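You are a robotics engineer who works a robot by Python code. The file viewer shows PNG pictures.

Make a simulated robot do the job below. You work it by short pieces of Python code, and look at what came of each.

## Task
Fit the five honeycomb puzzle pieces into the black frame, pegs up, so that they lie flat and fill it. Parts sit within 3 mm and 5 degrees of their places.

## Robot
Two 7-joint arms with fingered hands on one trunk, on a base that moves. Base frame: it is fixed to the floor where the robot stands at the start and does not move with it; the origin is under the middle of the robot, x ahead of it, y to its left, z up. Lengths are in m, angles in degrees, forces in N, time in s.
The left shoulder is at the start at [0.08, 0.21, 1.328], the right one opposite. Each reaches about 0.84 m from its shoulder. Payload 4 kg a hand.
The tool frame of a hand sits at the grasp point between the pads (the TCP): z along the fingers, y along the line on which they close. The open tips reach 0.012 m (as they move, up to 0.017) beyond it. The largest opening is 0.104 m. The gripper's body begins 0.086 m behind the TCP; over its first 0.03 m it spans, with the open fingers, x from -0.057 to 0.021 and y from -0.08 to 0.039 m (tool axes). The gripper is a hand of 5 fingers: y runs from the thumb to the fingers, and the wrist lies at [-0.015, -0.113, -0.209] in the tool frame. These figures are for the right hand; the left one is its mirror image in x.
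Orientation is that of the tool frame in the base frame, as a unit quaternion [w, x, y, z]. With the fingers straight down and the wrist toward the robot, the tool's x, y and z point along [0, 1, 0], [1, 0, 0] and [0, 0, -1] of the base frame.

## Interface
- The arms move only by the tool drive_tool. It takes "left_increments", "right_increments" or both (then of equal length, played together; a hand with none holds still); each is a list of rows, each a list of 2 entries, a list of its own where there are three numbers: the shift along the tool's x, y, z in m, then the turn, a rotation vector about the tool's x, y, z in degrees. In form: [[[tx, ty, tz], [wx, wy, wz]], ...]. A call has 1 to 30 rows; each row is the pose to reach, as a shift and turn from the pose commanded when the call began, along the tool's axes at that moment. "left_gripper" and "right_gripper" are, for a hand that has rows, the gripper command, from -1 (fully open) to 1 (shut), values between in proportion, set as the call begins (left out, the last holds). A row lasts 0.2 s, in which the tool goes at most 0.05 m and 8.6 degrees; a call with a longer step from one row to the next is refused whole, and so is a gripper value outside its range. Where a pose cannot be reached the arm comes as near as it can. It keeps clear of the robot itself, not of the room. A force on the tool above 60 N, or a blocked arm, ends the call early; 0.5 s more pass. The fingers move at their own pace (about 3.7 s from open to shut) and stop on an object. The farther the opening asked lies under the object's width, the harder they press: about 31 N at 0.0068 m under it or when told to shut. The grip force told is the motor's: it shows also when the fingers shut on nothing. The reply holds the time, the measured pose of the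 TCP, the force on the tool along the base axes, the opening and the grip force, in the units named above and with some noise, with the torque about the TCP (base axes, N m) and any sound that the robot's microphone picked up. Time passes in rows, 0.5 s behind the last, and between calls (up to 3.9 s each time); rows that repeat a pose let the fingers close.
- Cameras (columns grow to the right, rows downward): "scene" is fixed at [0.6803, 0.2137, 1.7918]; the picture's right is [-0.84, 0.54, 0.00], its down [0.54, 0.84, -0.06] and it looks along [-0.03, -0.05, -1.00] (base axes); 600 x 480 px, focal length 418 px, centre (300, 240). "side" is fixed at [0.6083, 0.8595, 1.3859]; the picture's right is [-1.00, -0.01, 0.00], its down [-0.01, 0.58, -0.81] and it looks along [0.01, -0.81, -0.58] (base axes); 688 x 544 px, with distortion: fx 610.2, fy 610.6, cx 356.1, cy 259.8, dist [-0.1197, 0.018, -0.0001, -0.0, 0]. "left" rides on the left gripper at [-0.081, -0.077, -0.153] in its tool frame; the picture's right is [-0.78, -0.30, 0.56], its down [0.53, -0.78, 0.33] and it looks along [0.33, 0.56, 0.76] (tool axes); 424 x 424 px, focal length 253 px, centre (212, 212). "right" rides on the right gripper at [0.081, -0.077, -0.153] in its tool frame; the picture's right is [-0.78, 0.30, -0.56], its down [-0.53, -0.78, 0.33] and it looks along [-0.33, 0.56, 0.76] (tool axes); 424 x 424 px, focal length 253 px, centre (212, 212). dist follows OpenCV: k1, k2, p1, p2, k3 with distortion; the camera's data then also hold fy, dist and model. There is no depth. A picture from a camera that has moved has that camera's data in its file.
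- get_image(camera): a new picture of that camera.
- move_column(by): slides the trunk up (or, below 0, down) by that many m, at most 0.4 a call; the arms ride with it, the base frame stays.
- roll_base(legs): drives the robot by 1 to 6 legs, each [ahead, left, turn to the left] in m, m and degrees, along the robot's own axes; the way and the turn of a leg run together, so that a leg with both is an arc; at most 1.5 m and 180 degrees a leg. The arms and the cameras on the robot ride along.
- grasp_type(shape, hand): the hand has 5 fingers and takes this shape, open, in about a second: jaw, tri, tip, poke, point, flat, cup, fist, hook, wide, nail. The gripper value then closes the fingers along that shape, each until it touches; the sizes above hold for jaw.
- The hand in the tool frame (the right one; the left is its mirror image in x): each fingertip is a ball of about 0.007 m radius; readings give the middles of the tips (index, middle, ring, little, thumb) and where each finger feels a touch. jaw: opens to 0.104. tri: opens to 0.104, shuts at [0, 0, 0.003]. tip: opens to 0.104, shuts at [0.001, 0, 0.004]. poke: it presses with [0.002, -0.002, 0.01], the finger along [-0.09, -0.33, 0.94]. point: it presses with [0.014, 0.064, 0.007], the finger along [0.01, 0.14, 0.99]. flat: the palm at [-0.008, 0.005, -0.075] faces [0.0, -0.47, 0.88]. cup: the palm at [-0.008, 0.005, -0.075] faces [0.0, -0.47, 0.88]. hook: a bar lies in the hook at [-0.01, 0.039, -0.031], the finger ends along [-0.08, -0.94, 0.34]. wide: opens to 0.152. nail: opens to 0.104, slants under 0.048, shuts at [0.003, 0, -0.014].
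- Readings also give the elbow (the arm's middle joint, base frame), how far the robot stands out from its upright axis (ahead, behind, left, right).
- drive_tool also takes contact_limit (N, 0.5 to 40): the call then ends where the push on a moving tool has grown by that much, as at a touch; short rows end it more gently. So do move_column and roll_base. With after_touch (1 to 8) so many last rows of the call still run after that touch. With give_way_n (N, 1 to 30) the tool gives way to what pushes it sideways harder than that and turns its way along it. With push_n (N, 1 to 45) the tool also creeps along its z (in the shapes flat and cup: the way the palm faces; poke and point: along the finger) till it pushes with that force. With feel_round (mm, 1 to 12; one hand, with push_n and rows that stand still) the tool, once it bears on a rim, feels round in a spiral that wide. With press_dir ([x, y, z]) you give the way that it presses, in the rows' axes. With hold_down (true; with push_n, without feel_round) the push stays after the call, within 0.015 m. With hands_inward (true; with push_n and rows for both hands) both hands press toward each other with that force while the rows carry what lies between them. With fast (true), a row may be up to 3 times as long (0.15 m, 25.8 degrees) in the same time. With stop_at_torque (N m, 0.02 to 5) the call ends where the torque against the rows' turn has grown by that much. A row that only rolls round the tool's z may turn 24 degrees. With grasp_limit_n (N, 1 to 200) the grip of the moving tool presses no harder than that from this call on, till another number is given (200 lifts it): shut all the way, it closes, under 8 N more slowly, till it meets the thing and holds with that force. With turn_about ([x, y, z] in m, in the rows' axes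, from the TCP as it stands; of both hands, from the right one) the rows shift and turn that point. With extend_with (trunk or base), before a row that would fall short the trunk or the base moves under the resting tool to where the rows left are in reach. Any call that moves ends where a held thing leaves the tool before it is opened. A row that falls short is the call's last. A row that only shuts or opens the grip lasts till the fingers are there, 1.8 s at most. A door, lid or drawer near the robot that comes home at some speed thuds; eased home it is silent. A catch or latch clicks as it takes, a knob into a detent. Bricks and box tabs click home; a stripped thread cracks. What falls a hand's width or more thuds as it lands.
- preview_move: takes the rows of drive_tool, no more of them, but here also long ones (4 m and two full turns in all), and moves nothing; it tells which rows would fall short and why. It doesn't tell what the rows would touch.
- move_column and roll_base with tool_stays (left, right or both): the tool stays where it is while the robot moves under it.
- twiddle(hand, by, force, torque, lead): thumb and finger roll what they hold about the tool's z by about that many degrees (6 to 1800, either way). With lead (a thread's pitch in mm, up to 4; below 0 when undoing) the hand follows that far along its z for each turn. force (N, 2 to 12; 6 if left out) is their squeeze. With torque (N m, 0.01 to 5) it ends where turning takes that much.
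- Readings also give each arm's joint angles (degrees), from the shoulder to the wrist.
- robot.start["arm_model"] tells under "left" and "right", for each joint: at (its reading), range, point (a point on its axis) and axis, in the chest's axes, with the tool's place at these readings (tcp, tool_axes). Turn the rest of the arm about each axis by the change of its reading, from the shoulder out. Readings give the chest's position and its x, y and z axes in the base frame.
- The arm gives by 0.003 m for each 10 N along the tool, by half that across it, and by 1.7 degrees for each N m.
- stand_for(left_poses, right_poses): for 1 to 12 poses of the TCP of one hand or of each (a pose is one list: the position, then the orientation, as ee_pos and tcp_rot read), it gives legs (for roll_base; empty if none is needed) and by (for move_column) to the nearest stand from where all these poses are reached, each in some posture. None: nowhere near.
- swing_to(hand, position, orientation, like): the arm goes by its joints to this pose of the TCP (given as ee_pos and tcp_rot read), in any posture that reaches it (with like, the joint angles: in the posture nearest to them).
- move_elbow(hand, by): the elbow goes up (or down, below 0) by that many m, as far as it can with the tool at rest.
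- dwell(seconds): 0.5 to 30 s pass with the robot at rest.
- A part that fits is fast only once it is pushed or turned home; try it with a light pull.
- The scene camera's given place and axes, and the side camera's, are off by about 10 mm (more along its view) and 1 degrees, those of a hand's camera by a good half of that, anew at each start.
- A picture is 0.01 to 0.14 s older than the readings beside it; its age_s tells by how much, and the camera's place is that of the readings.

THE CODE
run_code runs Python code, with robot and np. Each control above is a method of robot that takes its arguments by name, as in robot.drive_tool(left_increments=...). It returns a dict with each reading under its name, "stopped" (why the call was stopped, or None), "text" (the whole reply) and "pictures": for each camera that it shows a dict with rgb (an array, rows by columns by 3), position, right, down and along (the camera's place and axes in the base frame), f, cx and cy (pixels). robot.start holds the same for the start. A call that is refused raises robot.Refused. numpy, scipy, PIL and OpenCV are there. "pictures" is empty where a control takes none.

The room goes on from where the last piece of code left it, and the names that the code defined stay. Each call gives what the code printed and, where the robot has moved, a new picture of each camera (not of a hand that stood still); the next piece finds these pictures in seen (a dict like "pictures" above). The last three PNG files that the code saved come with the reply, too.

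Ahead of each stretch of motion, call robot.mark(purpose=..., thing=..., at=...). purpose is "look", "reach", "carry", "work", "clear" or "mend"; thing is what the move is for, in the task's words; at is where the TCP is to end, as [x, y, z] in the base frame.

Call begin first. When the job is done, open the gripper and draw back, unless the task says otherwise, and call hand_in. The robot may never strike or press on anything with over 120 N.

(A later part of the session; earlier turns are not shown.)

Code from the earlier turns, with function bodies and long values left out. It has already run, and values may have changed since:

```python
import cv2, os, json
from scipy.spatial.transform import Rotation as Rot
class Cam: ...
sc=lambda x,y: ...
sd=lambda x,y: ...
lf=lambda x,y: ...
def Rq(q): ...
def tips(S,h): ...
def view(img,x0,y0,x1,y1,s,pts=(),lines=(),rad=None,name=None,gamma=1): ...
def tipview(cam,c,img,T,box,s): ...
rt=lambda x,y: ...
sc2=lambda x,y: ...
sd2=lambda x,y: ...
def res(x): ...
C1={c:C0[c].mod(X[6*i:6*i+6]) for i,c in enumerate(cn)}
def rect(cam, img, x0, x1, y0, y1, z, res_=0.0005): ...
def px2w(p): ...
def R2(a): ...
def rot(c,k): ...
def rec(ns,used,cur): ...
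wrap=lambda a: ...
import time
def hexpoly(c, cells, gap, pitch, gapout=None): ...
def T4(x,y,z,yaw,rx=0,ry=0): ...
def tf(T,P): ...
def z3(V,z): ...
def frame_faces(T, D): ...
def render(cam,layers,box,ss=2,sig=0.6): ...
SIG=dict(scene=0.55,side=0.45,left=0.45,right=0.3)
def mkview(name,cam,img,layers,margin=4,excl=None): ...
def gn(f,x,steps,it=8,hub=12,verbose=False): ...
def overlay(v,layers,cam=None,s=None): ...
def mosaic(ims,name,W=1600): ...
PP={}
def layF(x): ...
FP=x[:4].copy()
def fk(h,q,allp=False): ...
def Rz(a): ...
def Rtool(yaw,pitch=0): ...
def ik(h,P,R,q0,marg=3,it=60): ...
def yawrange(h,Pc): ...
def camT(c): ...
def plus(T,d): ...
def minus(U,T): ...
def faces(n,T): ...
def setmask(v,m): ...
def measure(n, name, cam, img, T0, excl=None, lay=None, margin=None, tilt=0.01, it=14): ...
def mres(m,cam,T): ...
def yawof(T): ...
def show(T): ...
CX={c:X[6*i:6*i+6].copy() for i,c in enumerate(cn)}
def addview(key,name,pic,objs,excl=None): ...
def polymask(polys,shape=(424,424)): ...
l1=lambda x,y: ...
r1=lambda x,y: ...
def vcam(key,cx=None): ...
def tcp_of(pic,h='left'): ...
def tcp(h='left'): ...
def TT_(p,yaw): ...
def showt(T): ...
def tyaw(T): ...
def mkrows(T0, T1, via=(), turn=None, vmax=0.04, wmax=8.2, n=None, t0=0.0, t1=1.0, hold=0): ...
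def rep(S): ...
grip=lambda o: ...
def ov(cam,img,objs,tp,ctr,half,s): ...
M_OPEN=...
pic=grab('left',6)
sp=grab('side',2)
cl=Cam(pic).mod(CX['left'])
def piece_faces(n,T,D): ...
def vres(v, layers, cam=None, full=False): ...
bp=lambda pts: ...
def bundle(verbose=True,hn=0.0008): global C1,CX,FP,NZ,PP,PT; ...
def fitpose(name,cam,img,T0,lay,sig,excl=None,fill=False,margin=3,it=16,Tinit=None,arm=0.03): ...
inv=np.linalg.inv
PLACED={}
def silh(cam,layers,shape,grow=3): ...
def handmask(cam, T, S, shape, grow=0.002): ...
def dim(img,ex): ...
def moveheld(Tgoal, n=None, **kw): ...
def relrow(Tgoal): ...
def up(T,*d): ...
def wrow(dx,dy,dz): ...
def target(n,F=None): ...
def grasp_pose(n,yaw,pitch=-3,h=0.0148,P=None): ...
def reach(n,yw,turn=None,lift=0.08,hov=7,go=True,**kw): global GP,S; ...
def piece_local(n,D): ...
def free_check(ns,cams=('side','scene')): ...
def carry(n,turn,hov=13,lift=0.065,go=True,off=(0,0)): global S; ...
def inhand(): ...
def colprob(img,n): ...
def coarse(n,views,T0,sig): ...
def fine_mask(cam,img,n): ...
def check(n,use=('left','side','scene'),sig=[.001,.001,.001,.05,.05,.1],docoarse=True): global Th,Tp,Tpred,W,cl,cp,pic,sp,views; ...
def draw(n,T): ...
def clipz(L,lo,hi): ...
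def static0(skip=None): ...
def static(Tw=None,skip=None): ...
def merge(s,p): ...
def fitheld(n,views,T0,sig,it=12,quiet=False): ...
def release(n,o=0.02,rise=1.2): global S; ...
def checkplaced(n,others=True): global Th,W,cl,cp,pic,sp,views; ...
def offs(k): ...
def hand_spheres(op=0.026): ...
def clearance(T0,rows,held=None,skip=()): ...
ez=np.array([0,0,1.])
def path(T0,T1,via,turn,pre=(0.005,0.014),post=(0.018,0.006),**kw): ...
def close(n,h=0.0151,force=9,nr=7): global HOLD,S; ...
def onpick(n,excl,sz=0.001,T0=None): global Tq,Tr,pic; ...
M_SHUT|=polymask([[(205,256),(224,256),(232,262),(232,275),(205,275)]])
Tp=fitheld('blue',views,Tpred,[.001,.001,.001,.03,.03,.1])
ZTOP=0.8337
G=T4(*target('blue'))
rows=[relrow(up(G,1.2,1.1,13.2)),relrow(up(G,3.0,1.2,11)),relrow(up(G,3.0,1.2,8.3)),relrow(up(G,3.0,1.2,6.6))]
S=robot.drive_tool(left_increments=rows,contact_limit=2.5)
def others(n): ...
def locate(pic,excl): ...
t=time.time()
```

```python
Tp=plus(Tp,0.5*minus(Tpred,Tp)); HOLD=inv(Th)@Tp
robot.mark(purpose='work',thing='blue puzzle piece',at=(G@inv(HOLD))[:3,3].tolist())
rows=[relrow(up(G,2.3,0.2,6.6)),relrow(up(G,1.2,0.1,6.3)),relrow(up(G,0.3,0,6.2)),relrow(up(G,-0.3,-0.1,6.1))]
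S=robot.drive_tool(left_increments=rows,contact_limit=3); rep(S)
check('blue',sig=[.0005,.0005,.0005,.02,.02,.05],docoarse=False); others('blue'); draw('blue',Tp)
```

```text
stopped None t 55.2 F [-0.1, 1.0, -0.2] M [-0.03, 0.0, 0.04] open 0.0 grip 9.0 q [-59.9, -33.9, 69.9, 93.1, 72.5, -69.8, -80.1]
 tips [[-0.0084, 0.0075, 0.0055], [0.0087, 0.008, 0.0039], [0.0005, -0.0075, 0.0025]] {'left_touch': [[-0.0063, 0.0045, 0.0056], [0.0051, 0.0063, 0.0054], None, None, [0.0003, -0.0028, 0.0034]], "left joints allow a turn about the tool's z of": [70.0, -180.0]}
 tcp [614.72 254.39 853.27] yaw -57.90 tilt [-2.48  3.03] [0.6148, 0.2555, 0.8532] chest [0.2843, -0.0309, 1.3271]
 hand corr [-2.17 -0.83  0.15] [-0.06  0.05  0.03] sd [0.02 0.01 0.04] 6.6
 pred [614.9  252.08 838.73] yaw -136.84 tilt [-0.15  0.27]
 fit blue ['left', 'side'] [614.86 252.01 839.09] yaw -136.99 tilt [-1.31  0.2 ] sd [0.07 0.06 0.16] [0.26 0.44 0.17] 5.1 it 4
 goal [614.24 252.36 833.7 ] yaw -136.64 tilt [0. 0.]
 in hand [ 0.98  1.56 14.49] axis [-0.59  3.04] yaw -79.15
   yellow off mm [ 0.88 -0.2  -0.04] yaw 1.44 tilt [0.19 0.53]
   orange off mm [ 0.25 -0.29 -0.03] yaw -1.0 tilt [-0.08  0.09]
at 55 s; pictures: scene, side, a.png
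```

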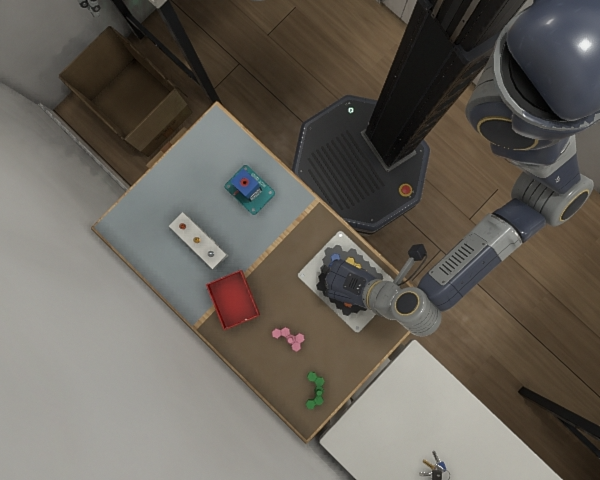

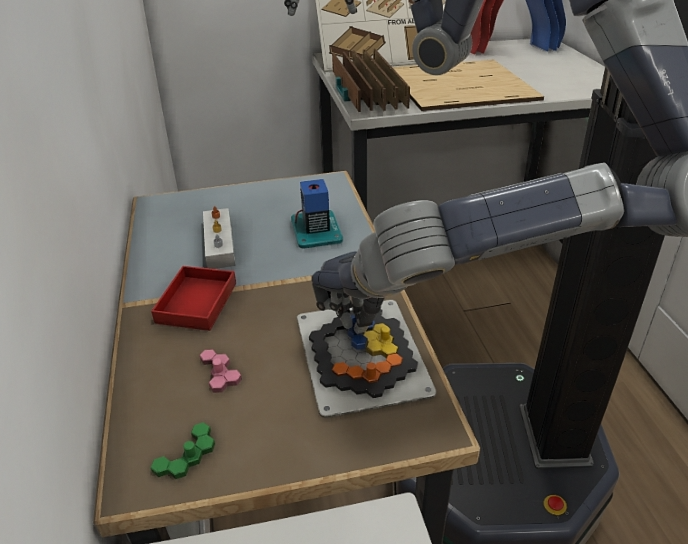

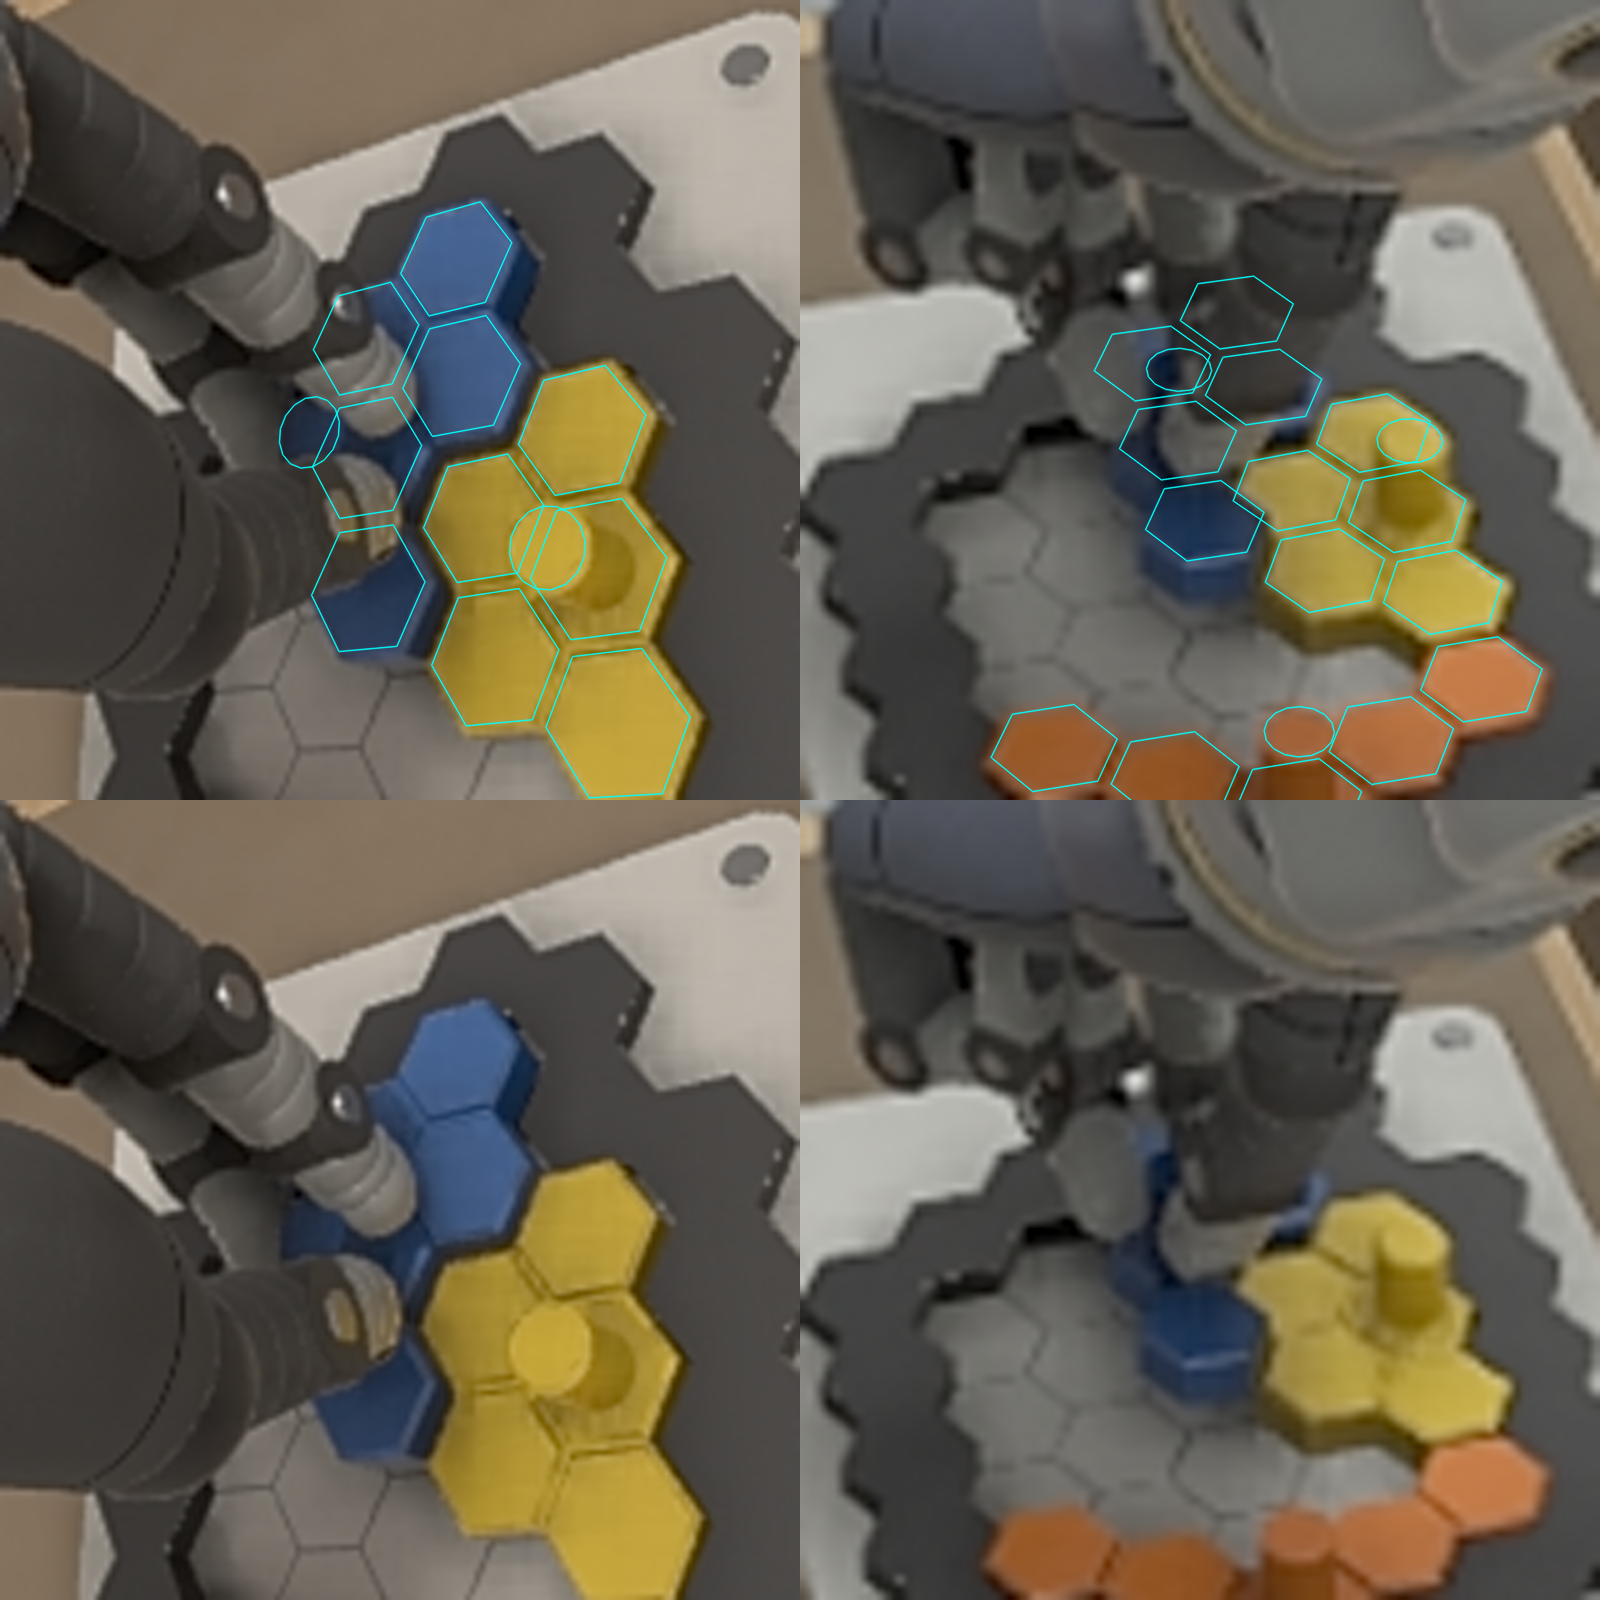

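```python
rows=[wrow(-0.7,0.3,0),wrow(-1.1,0.4,-0.2),wrow(-1.1,0.4,-1.2),wrow(-1.0,0.4,-3),wrow(-0.9,0.3,-4.6),wrow(-0.9,0.3,-5.7)]
S=robot.drive_tool(left_increments=rows,contact_limit=3); rep(S)
check('blue',sig=[.0005,.0005,.001,.03,.03,.05],docoarse=False); others('blue'); draw('blue',Tp)
```

```text
stopped None t 56.9 F [1.4, -0.4, 1.4] M [0.02, -0.02, 0.03] open 0.0 grip 6.2 q [-59.4, -33.6, 69.3, 92.3, 72.5, -69.3, -81.0]
 tips [[-0.0096, 0.0068, 0.0048], [0.0097, 0.0086, 0.004], [-0.0003, -0.0086, 0.0032]] {'left_touch': [[-0.0067, 0.0046, 0.0057], [0.0052, 0.0051, 0.005], None, None, [0.0003, -0.0028, 0.0028]], "left joints allow a turn about the tool's z of": [70.0, -180.0]}
 tcp [613.02 254.39 849.9 ] yaw -57.91 tilt [-2.48  3.09] [0.6114, 0.254, 0.8478] chest [0.2846, -0.031, 1.3271]
 hand corr [-1.78 -0.76 -1.72] [-0.03 -0.04  0.04] sd [0.02 0.01 0.04] 7.4
 pred [613.57 252.12 833.5 ] yaw -136.84 tilt [-0.25  0.3 ]
 fit blue ['left', 'side'] [613.47 252.08 833.53] yaw -136.35 tilt [-1.98  0.57] sd [0.1  0.08 0.16] [0.3  0.48 0.2 ] 5.6 it 4
 goal [614.24 252.36 833.7 ] yaw -136.64 tilt [0. 0.]
 in hand [ 0.93  1.49 14.81] axis [-0.9   2.45] yaw -78.51
   yellow off mm [-0.41  0.08 -0.22] yaw -0.05 tilt [0.44 0.34]
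   orange off mm [ 0.24 -0.3  -0.02] yaw -0.96 tilt [-0.18 -0.12]
at 57 s; pictures: scene, left, side, a.png
```

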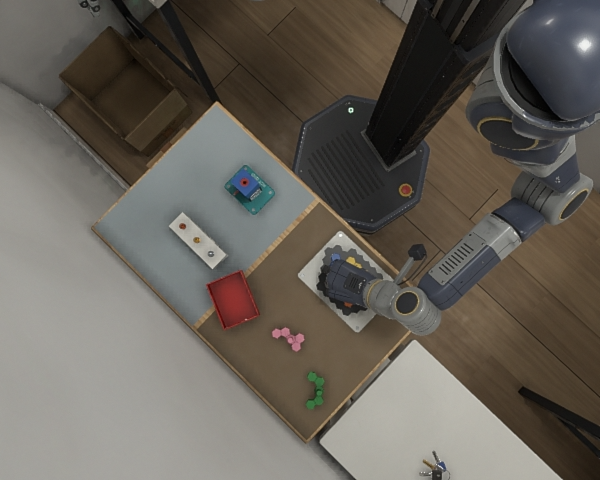

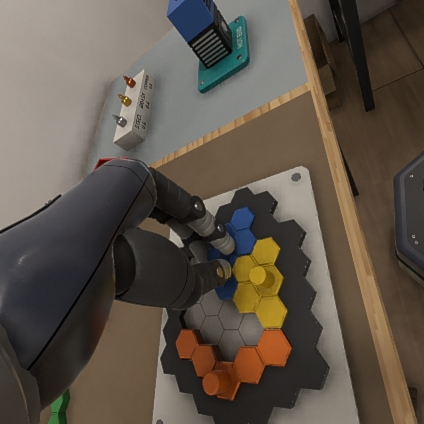

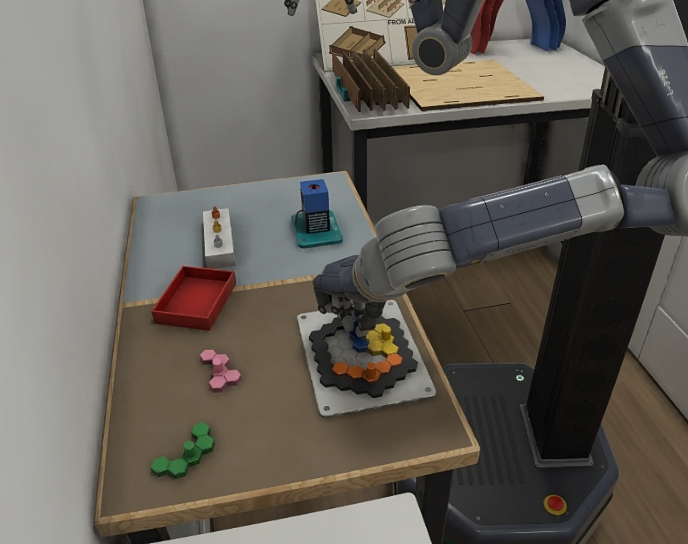

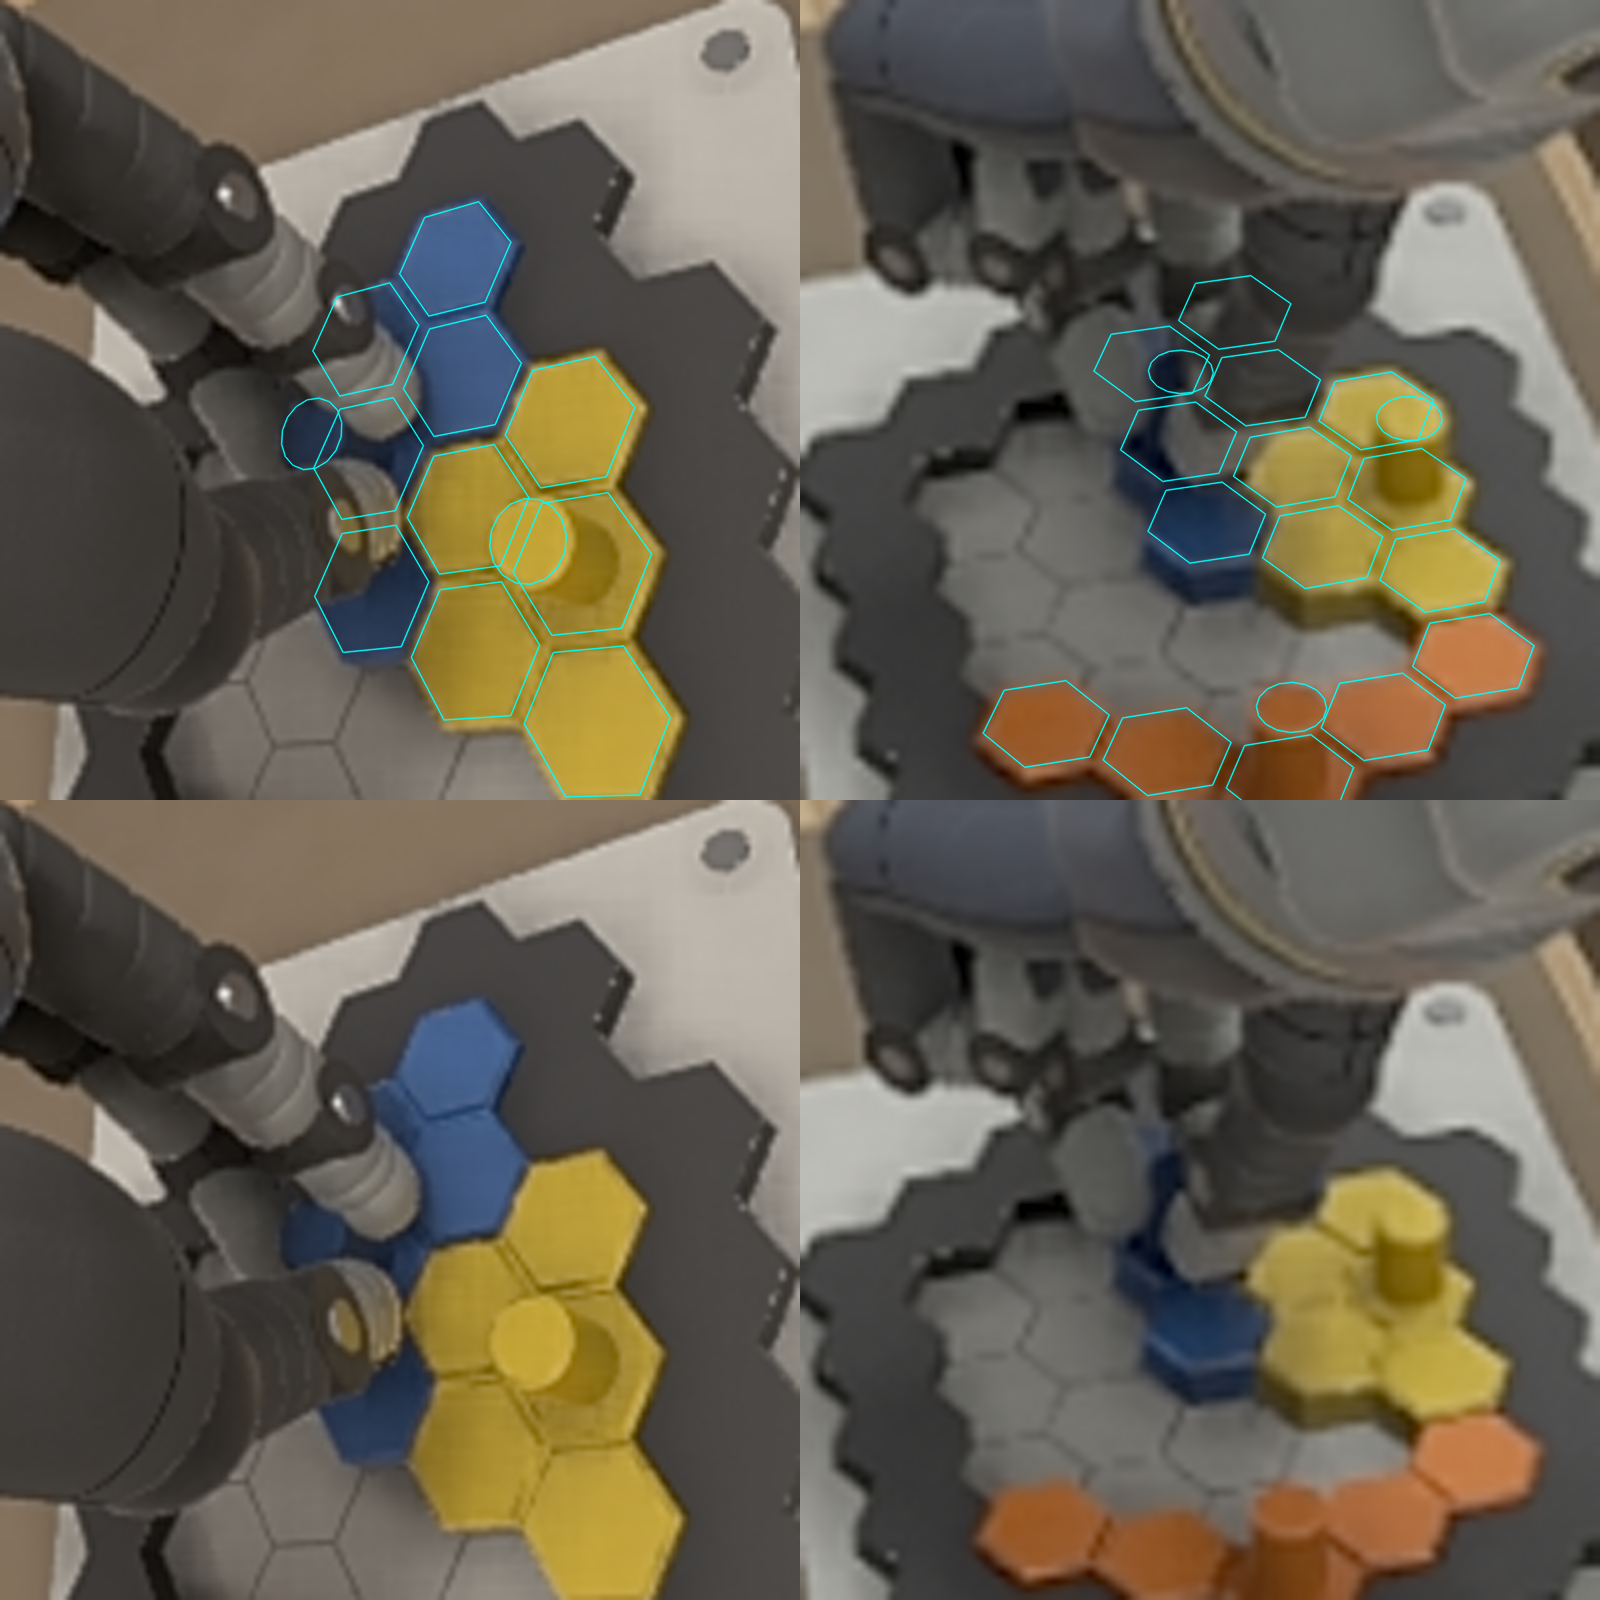

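```python
M_BOTH=M_SHUT|M_OPEN
def release(n,o=0.02,rise=1.5,dxy=(0,0)):
    global S
    robot.mark(purpose='clear',thing=n+' puzzle piece',at=Th[:3,3].tolist())
    S=robot.drive_tool(left_increments=[wrow(*dxy,0),wrow(*dxy,0),wrow(*dxy,rise)],left_gripper=grip(o)); rep(S)
release('blue',dxy=(0.4,0)); checkplaced('blue')
T0=tcp(); a=T0[:3,3]
for yw in (-70,-78,-86):
    GP=grasp_pose('pink',yw); T1=up(GP,0,0,5); b=T1[:3,3]
    rows=path(T0,T1,[a+ez*0.045,a+ez*0.06,b+ez*0.06,b+ez*0.045],yw+58)
    print(yw,len(rows),clearance(T0,rows),robot.preview_move(left_increments=rows)['text'].split('\n')[0])
    # and the carry that would follow
    rr=[rows[i] for i in (2,5,8,-1)]; Tg=T4(*target('pink'))@inv(T4(*PP['pink']))@GP
    for s_ in np.linspace(0.05,1,20):
        p=b+(Tg[:3,3]-b)*s_+ez*0.04*min(1,4*s_,4*(1-s_)); rv=Rot.from_matrix(T0[:3,:3].T@Rtool(yw+188.3*s_,-3)).as_rotvec(degrees=True)
        if np.linalg.norm(rv-rr[-1][1])>180: rv=rv*(1-360/np.linalg.norm(rv))
        rr.append([(T0[:3,:3].T@(p-a)).tolist(),rv.tolist()])
    print('   ',robot.preview_move(left_increments=rr)['text'].split('\n')[0])
```

```text
stopped None t 58.7 F [0.2, -0.9, 0.4] M [-0.01, 0.01, -0.02] open 0.0194 grip 0.1 q [-59.7, -33.7, 69.8, 92.4, 72.6, -69.6, -80.8]
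 tips [[-0.0074, 0.017, 0.0042], [0.0092, 0.0168, 0.0034], [0.0006, -0.0186, 0.0032]] {"left joints allow a turn about the tool's z of": [70.0, -180.0]}
 tcp [613.16 253.97 850.1 ] yaw -57.93 tilt [-2.49  3.01] [0.6127, 0.2551, 0.8499] chest [0.2843, -0.0309, 1.3271]
 hand corr [-1.38  0.5  -0.45] [-0.11 -0.11  0.06] sd [0.02 0.01 0.04] 6.2
   blue off mm [-0.78  0.08 -0.11] yaw 0.03 tilt [-0.54  0.42]
   yellow off mm [-0.31  0.07 -0.23] yaw 0.13 tilt [0.14 0.35]
   orange off mm [ 0.24 -0.36 -0.08] yaw -1.11 tilt [-0.18  0.21]
-70 13 {'tray': 43, 'pink': 5, 'yellow': 11, 'orange': 33, 'blue': 6} every row is in reach
    every row is in reach
-78 13 {'tray': 41, 'pink': 5, 'yellow': 11, 'orange': 33, 'blue': 6} every row is in reach
    every row is in reach
-86 13 {'tray': 41, 'pink': 5, 'yellow': 11, 'orange': 33, 'blue': 6} every row is in reach
    every row is in reach
at 59 s; pictures: scene, left, side, a.png
```

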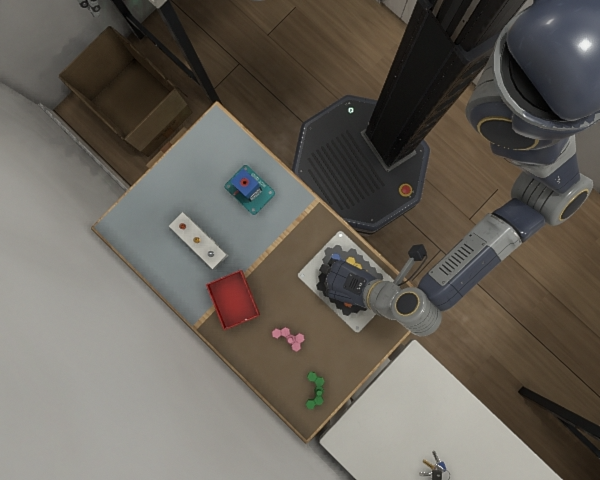

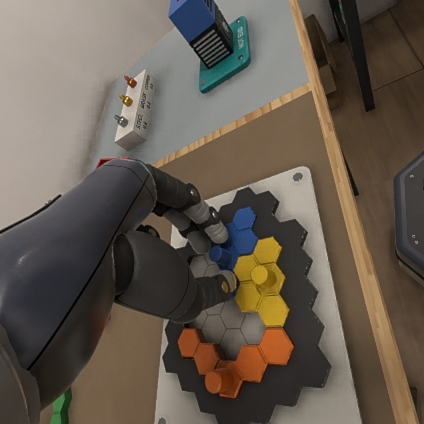

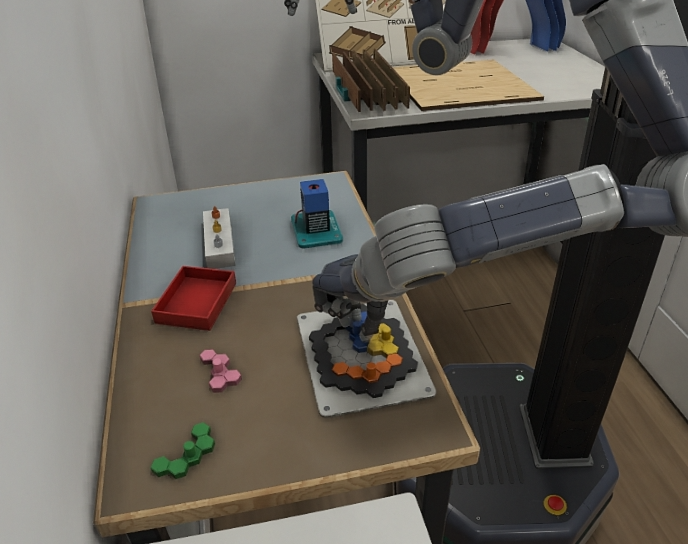

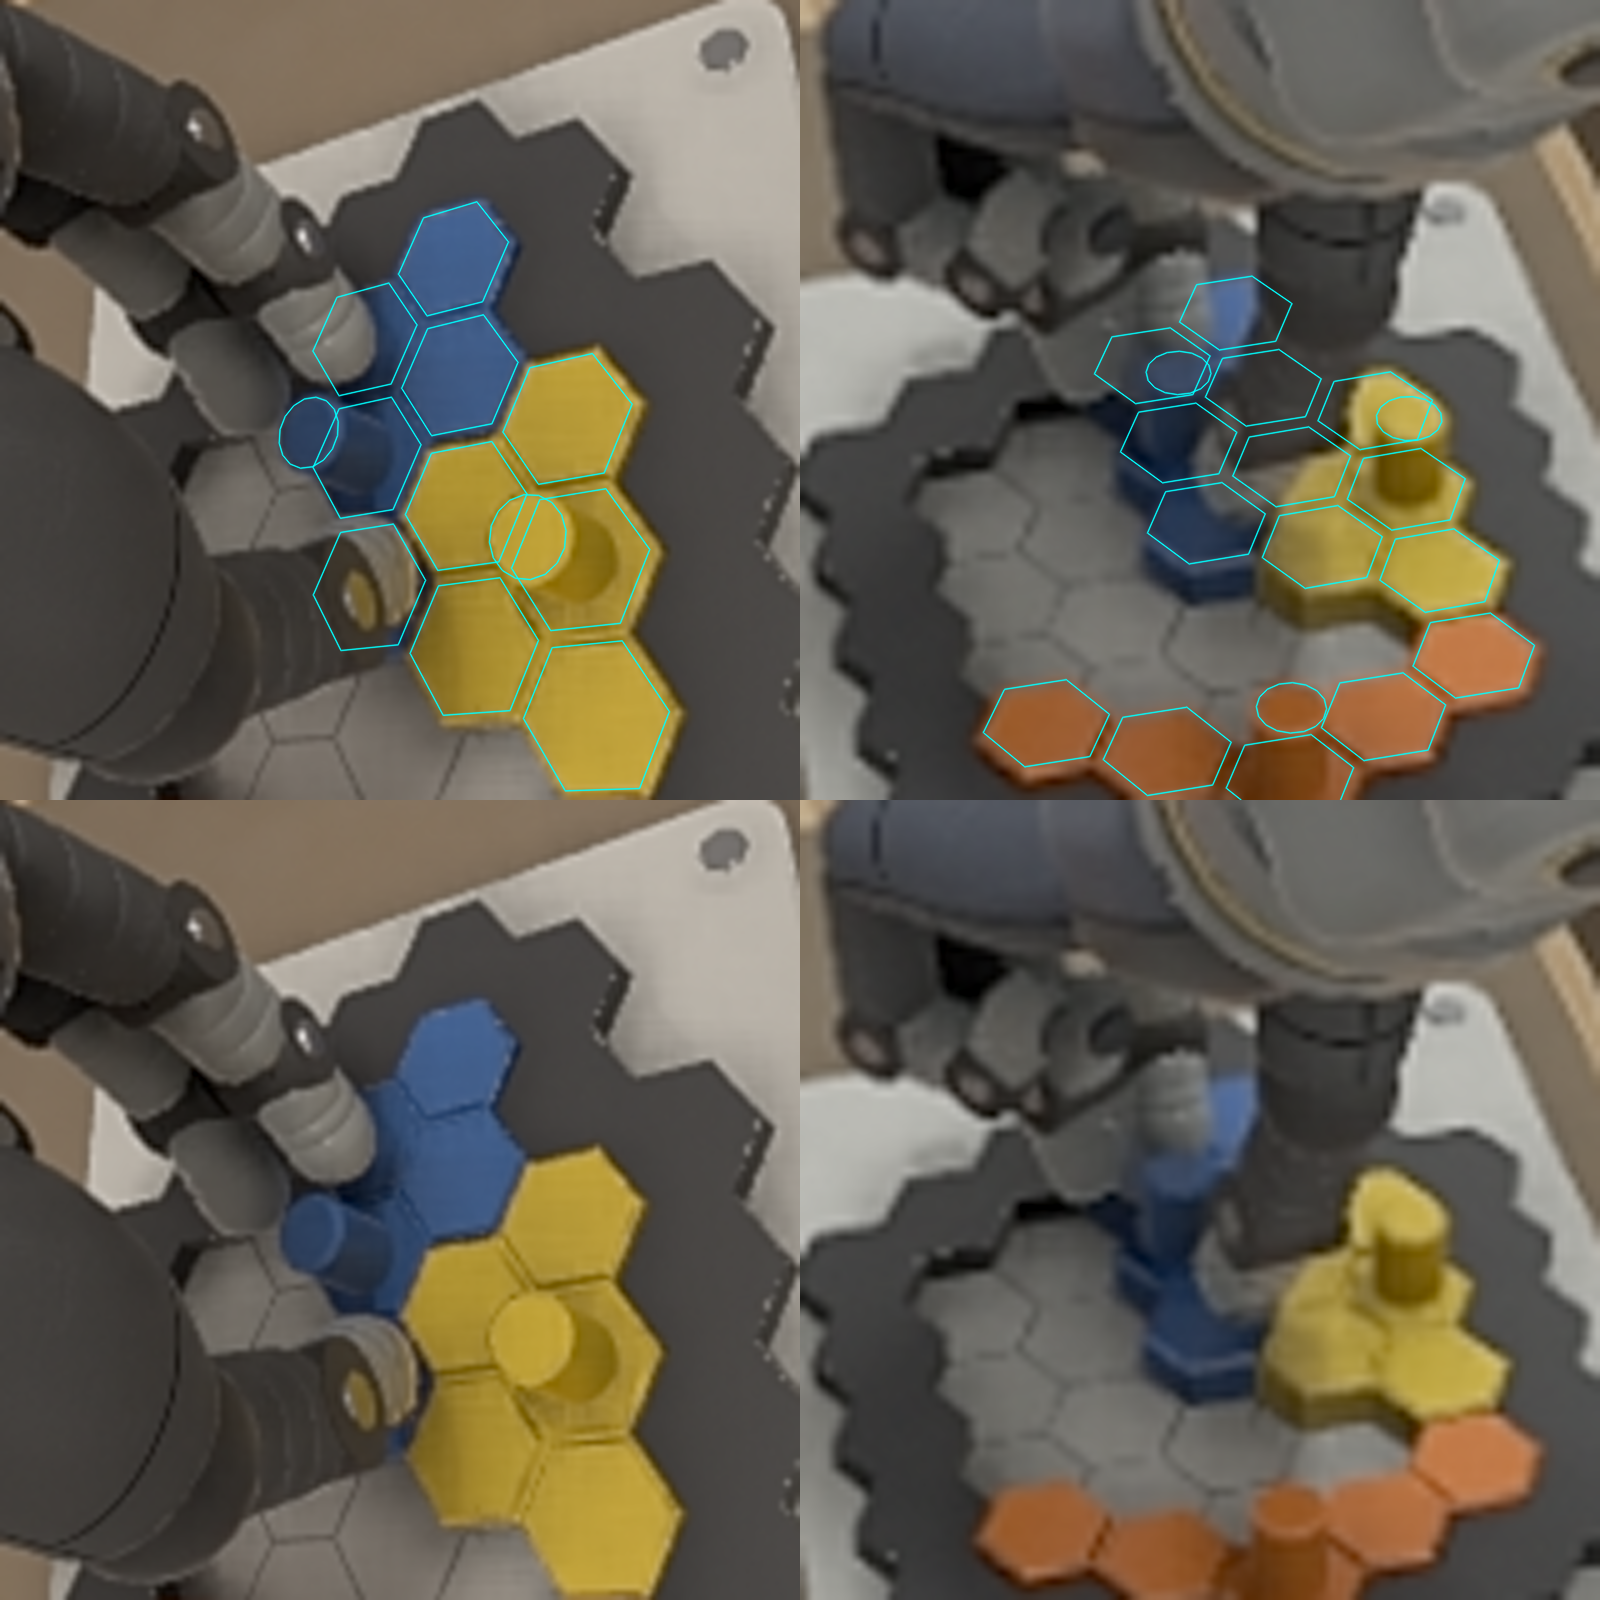

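```python
T0=tcp(); a=T0[:3,3]; GP=grasp_pose('pink',-76); T1=up(GP,0,0,7); b=T1[:3,3]
rows=path(T0,T1,[a+ez*0.045,a+ez*0.06,b+ez*0.06,b+ez*0.045],-18)
robot.mark(purpose='reach',thing='pink puzzle piece',at=GP[:3,3].tolist())
S=robot.drive_tool(left_increments=rows,left_gripper=grip(0.026)); rep(S); print(' want',showt(T1))
onpick('pink',M_BOTH); free_check(['yellow','orange','blue']);
```

```text
stopped None t 64.7 F [-0.3, -0.3, -0.2] M [-0.01, -0.02, 0.02] open 0.0246 grip 0.2 q [38.5, 42.5, -14.9, 37.0, 48.6, -91.0, -108.9]
 tips [[-0.0082, 0.0202, 0.0045], [0.0087, 0.0196, 0.0042], [0.0002, -0.0204, 0.0031]] {"left joints allow a turn about the tool's z of": [30.0, -240.0]}
 tcp [785.02 320.99 848.89] yaw -75.93 tilt [-0.47  3.  ] [0.7846, 0.3192, 0.8491] chest [0.2858, -0.03, 1.3273]
 want [787.77 318.15 850.15] yaw -76.00 tilt [-0.73  2.91]
 coarse [789.11 318.95 829.04] yaw -24.64 tilt [ 0.01 -0.01]
 seen [788.58 319.23 829.7 ] yaw -25.11 tilt [ 0.01 -0.09] [0.19 0.13 0.37] 4.4 known [788.69 317.37 828.38] yaw -24.98 tilt [0. 0.] in tool [ 3.12  1.55 19.28]
 fit yellow ['side', 'scene'] [575.82 263.82 833.56] yaw 103.60 tilt [0.15 0.34] sd [0.08 0.12 0.14] [0.21 0.28 0.15] 5.8 it 4
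   yellow off [-0.1  -0.   -0.14] [-0.34  0.15  0.24]
 fit orange ['side', 'scene'] [596.   329.64 833.29] yaw -137.43 tilt [ 0.06 -0.06] sd [0.06 0.1  0.12] [0.23 0.16 0.13] 4.7 it 10
   orange off [ 0.23 -0.56 -0.41] [ 0.06  0.06 -0.78]
 fit blue ['side', 'scene'] [613.47 252.37 833.1 ] yaw -135.81 tilt [0.13 0.53] sd [0.07 0.1  0.13] [0.19 0.37 0.15] 5.5 it 11
   blue off [-0.77  0.   -0.6 ] [-0.53  0.14  0.83]
at 65 s; pictures: scene, left, side, a.png
```

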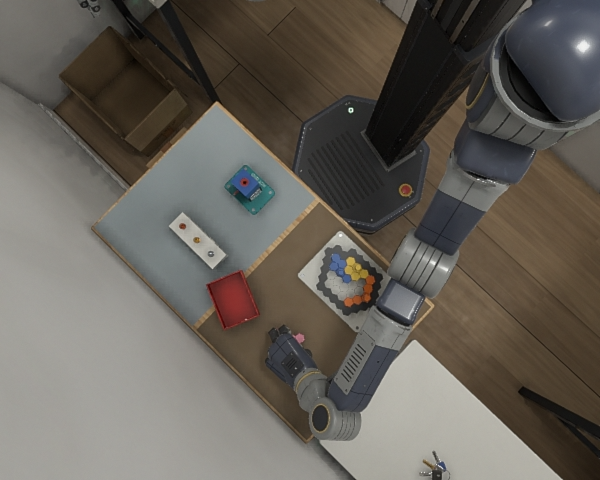

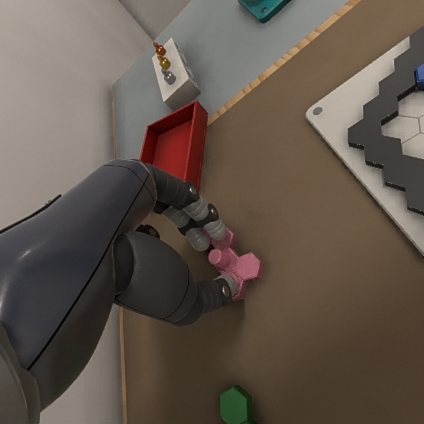

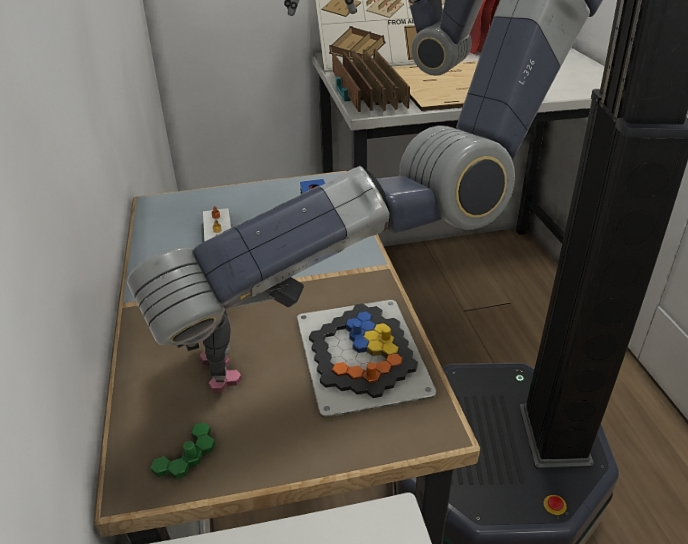

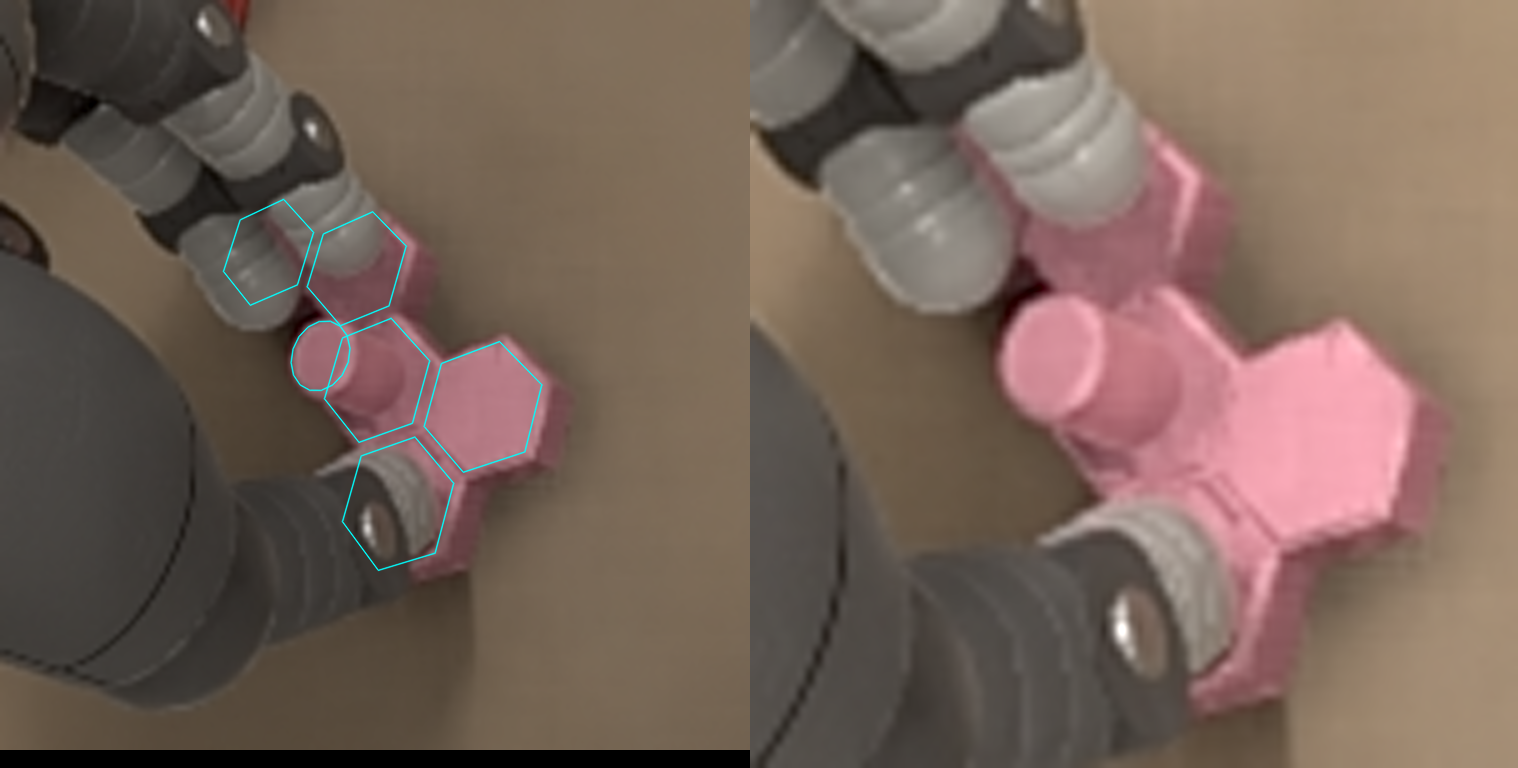

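```python
def settle(n):
    global S
    d=(inv(Tr)@Tq)[:3,3]-[0.0010,0.0010,0.0153]
    S=robot.drive_tool(left_increments=[[(d*0.6).tolist(),[0,0,0]],[d.tolist(),[0,0,0]]],left_gripper=grip(0.014)); rep(S)
    onpick(n,M_BOTH,T0=Tq)
def shut(n):
    global S,HOLD
    p=(inv(Tr)@Tq)[:3,3]; d=p-[0.0010,0.0010,0.0153]; d=np.where(np.abs(d)<[0.0005,0.0008,0.0008],0,d*0.8); print(' trim',(d*1000).round(2))
    S=robot.drive_tool(left_increments=[[d.tolist(),[0,0,0]]]*(5 if d.any() else 1),left_gripper=1,grasp_limit_n=9); rep(S)
    onpick(n,M_SHUT,T0=Tq); HOLD=inv(Tr)@Tq
settle('pink')
if np.abs((inv(Tr)@Tq)[:3,3]-[0.001,0.001,0.0153]).max()<0.0015: shut('pink')
```

```text
stopped None t 65.5 F [0.4, -0.7, 0.8] M [0.02, 0.03, -0.01] open 0.014 grip 0.0 q [38.0, 43.1, -14.9, 35.1, 48.8, -90.0, -109.6]
 tips [[-0.0074, 0.0142, 0.0046], [0.0094, 0.0139, 0.0022], [0.0004, -0.0118, 0.0015]] {"left joints allow a turn about the tool's z of": [30.0, -230.0]}
 tcp [789.06 318.17 844.94] yaw -75.98 tilt [-0.46  3.05] [0.7882, 0.319, 0.8442] chest [0.2857, -0.03, 1.3273]
 coarse [790.76 316.7  829.59] yaw -24.61 tilt [ 0.01 -0.09]
 seen [790.02 317.08 830.51] yaw -24.95 tilt [ 0.02 -0.14] [0.17 0.12 0.32] 4.6 known [788.69 317.37 828.38] yaw -24.98 tilt [0. 0.] in tool [ 0.74  0.51 14.47]
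 trim [ 0.    0.   -0.66]
stopped None t 67.6 F [-0.3, 0.3, -0.4] M [0.02, 0.0, -0.03] open 0.0039 grip 8.4 q [38.0, 43.0, -14.9, 35.5, 48.7, -90.2, -109.4]
 tips [[-0.0088, 0.0071, 0.0041], [0.0088, 0.0087, 0.0034], [0.0004, -0.0087, 0.0036]] {'left_mean force': [0.31, -0.1, -0.2], 'left_touch': [[-0.0046, 0.0044, 0.0038], [0.0059, 0.006, 0.0037], None, None, [0.001, -0.0041, 0.0033]], 'right_mean force': [0.01, 0.33, -0.02], "left joints allow a turn about the tool's z of": [30.0, -230.0]}
 tcp [789.59 317.78 846.24] yaw -75.81 tilt [-0.6   3.12] [0.7881, 0.3184, 0.8453] chest [0.2857, -0.03, 1.3273]
 coarse [791.84 317.1  830.59] yaw -17.64 tilt [ 0.04 -0.14]
 seen [791.35 317.35 831.6 ] yaw -18.27 tilt [ 0.16 -0.15] [0.21 0.13 0.41] 5.6 known [788.69 317.37 828.38] yaw -24.98 tilt [0. 0.] in tool [ 1.65  0.04 14.66]
at 68 s; pictures: scene, left, side, a.png
```

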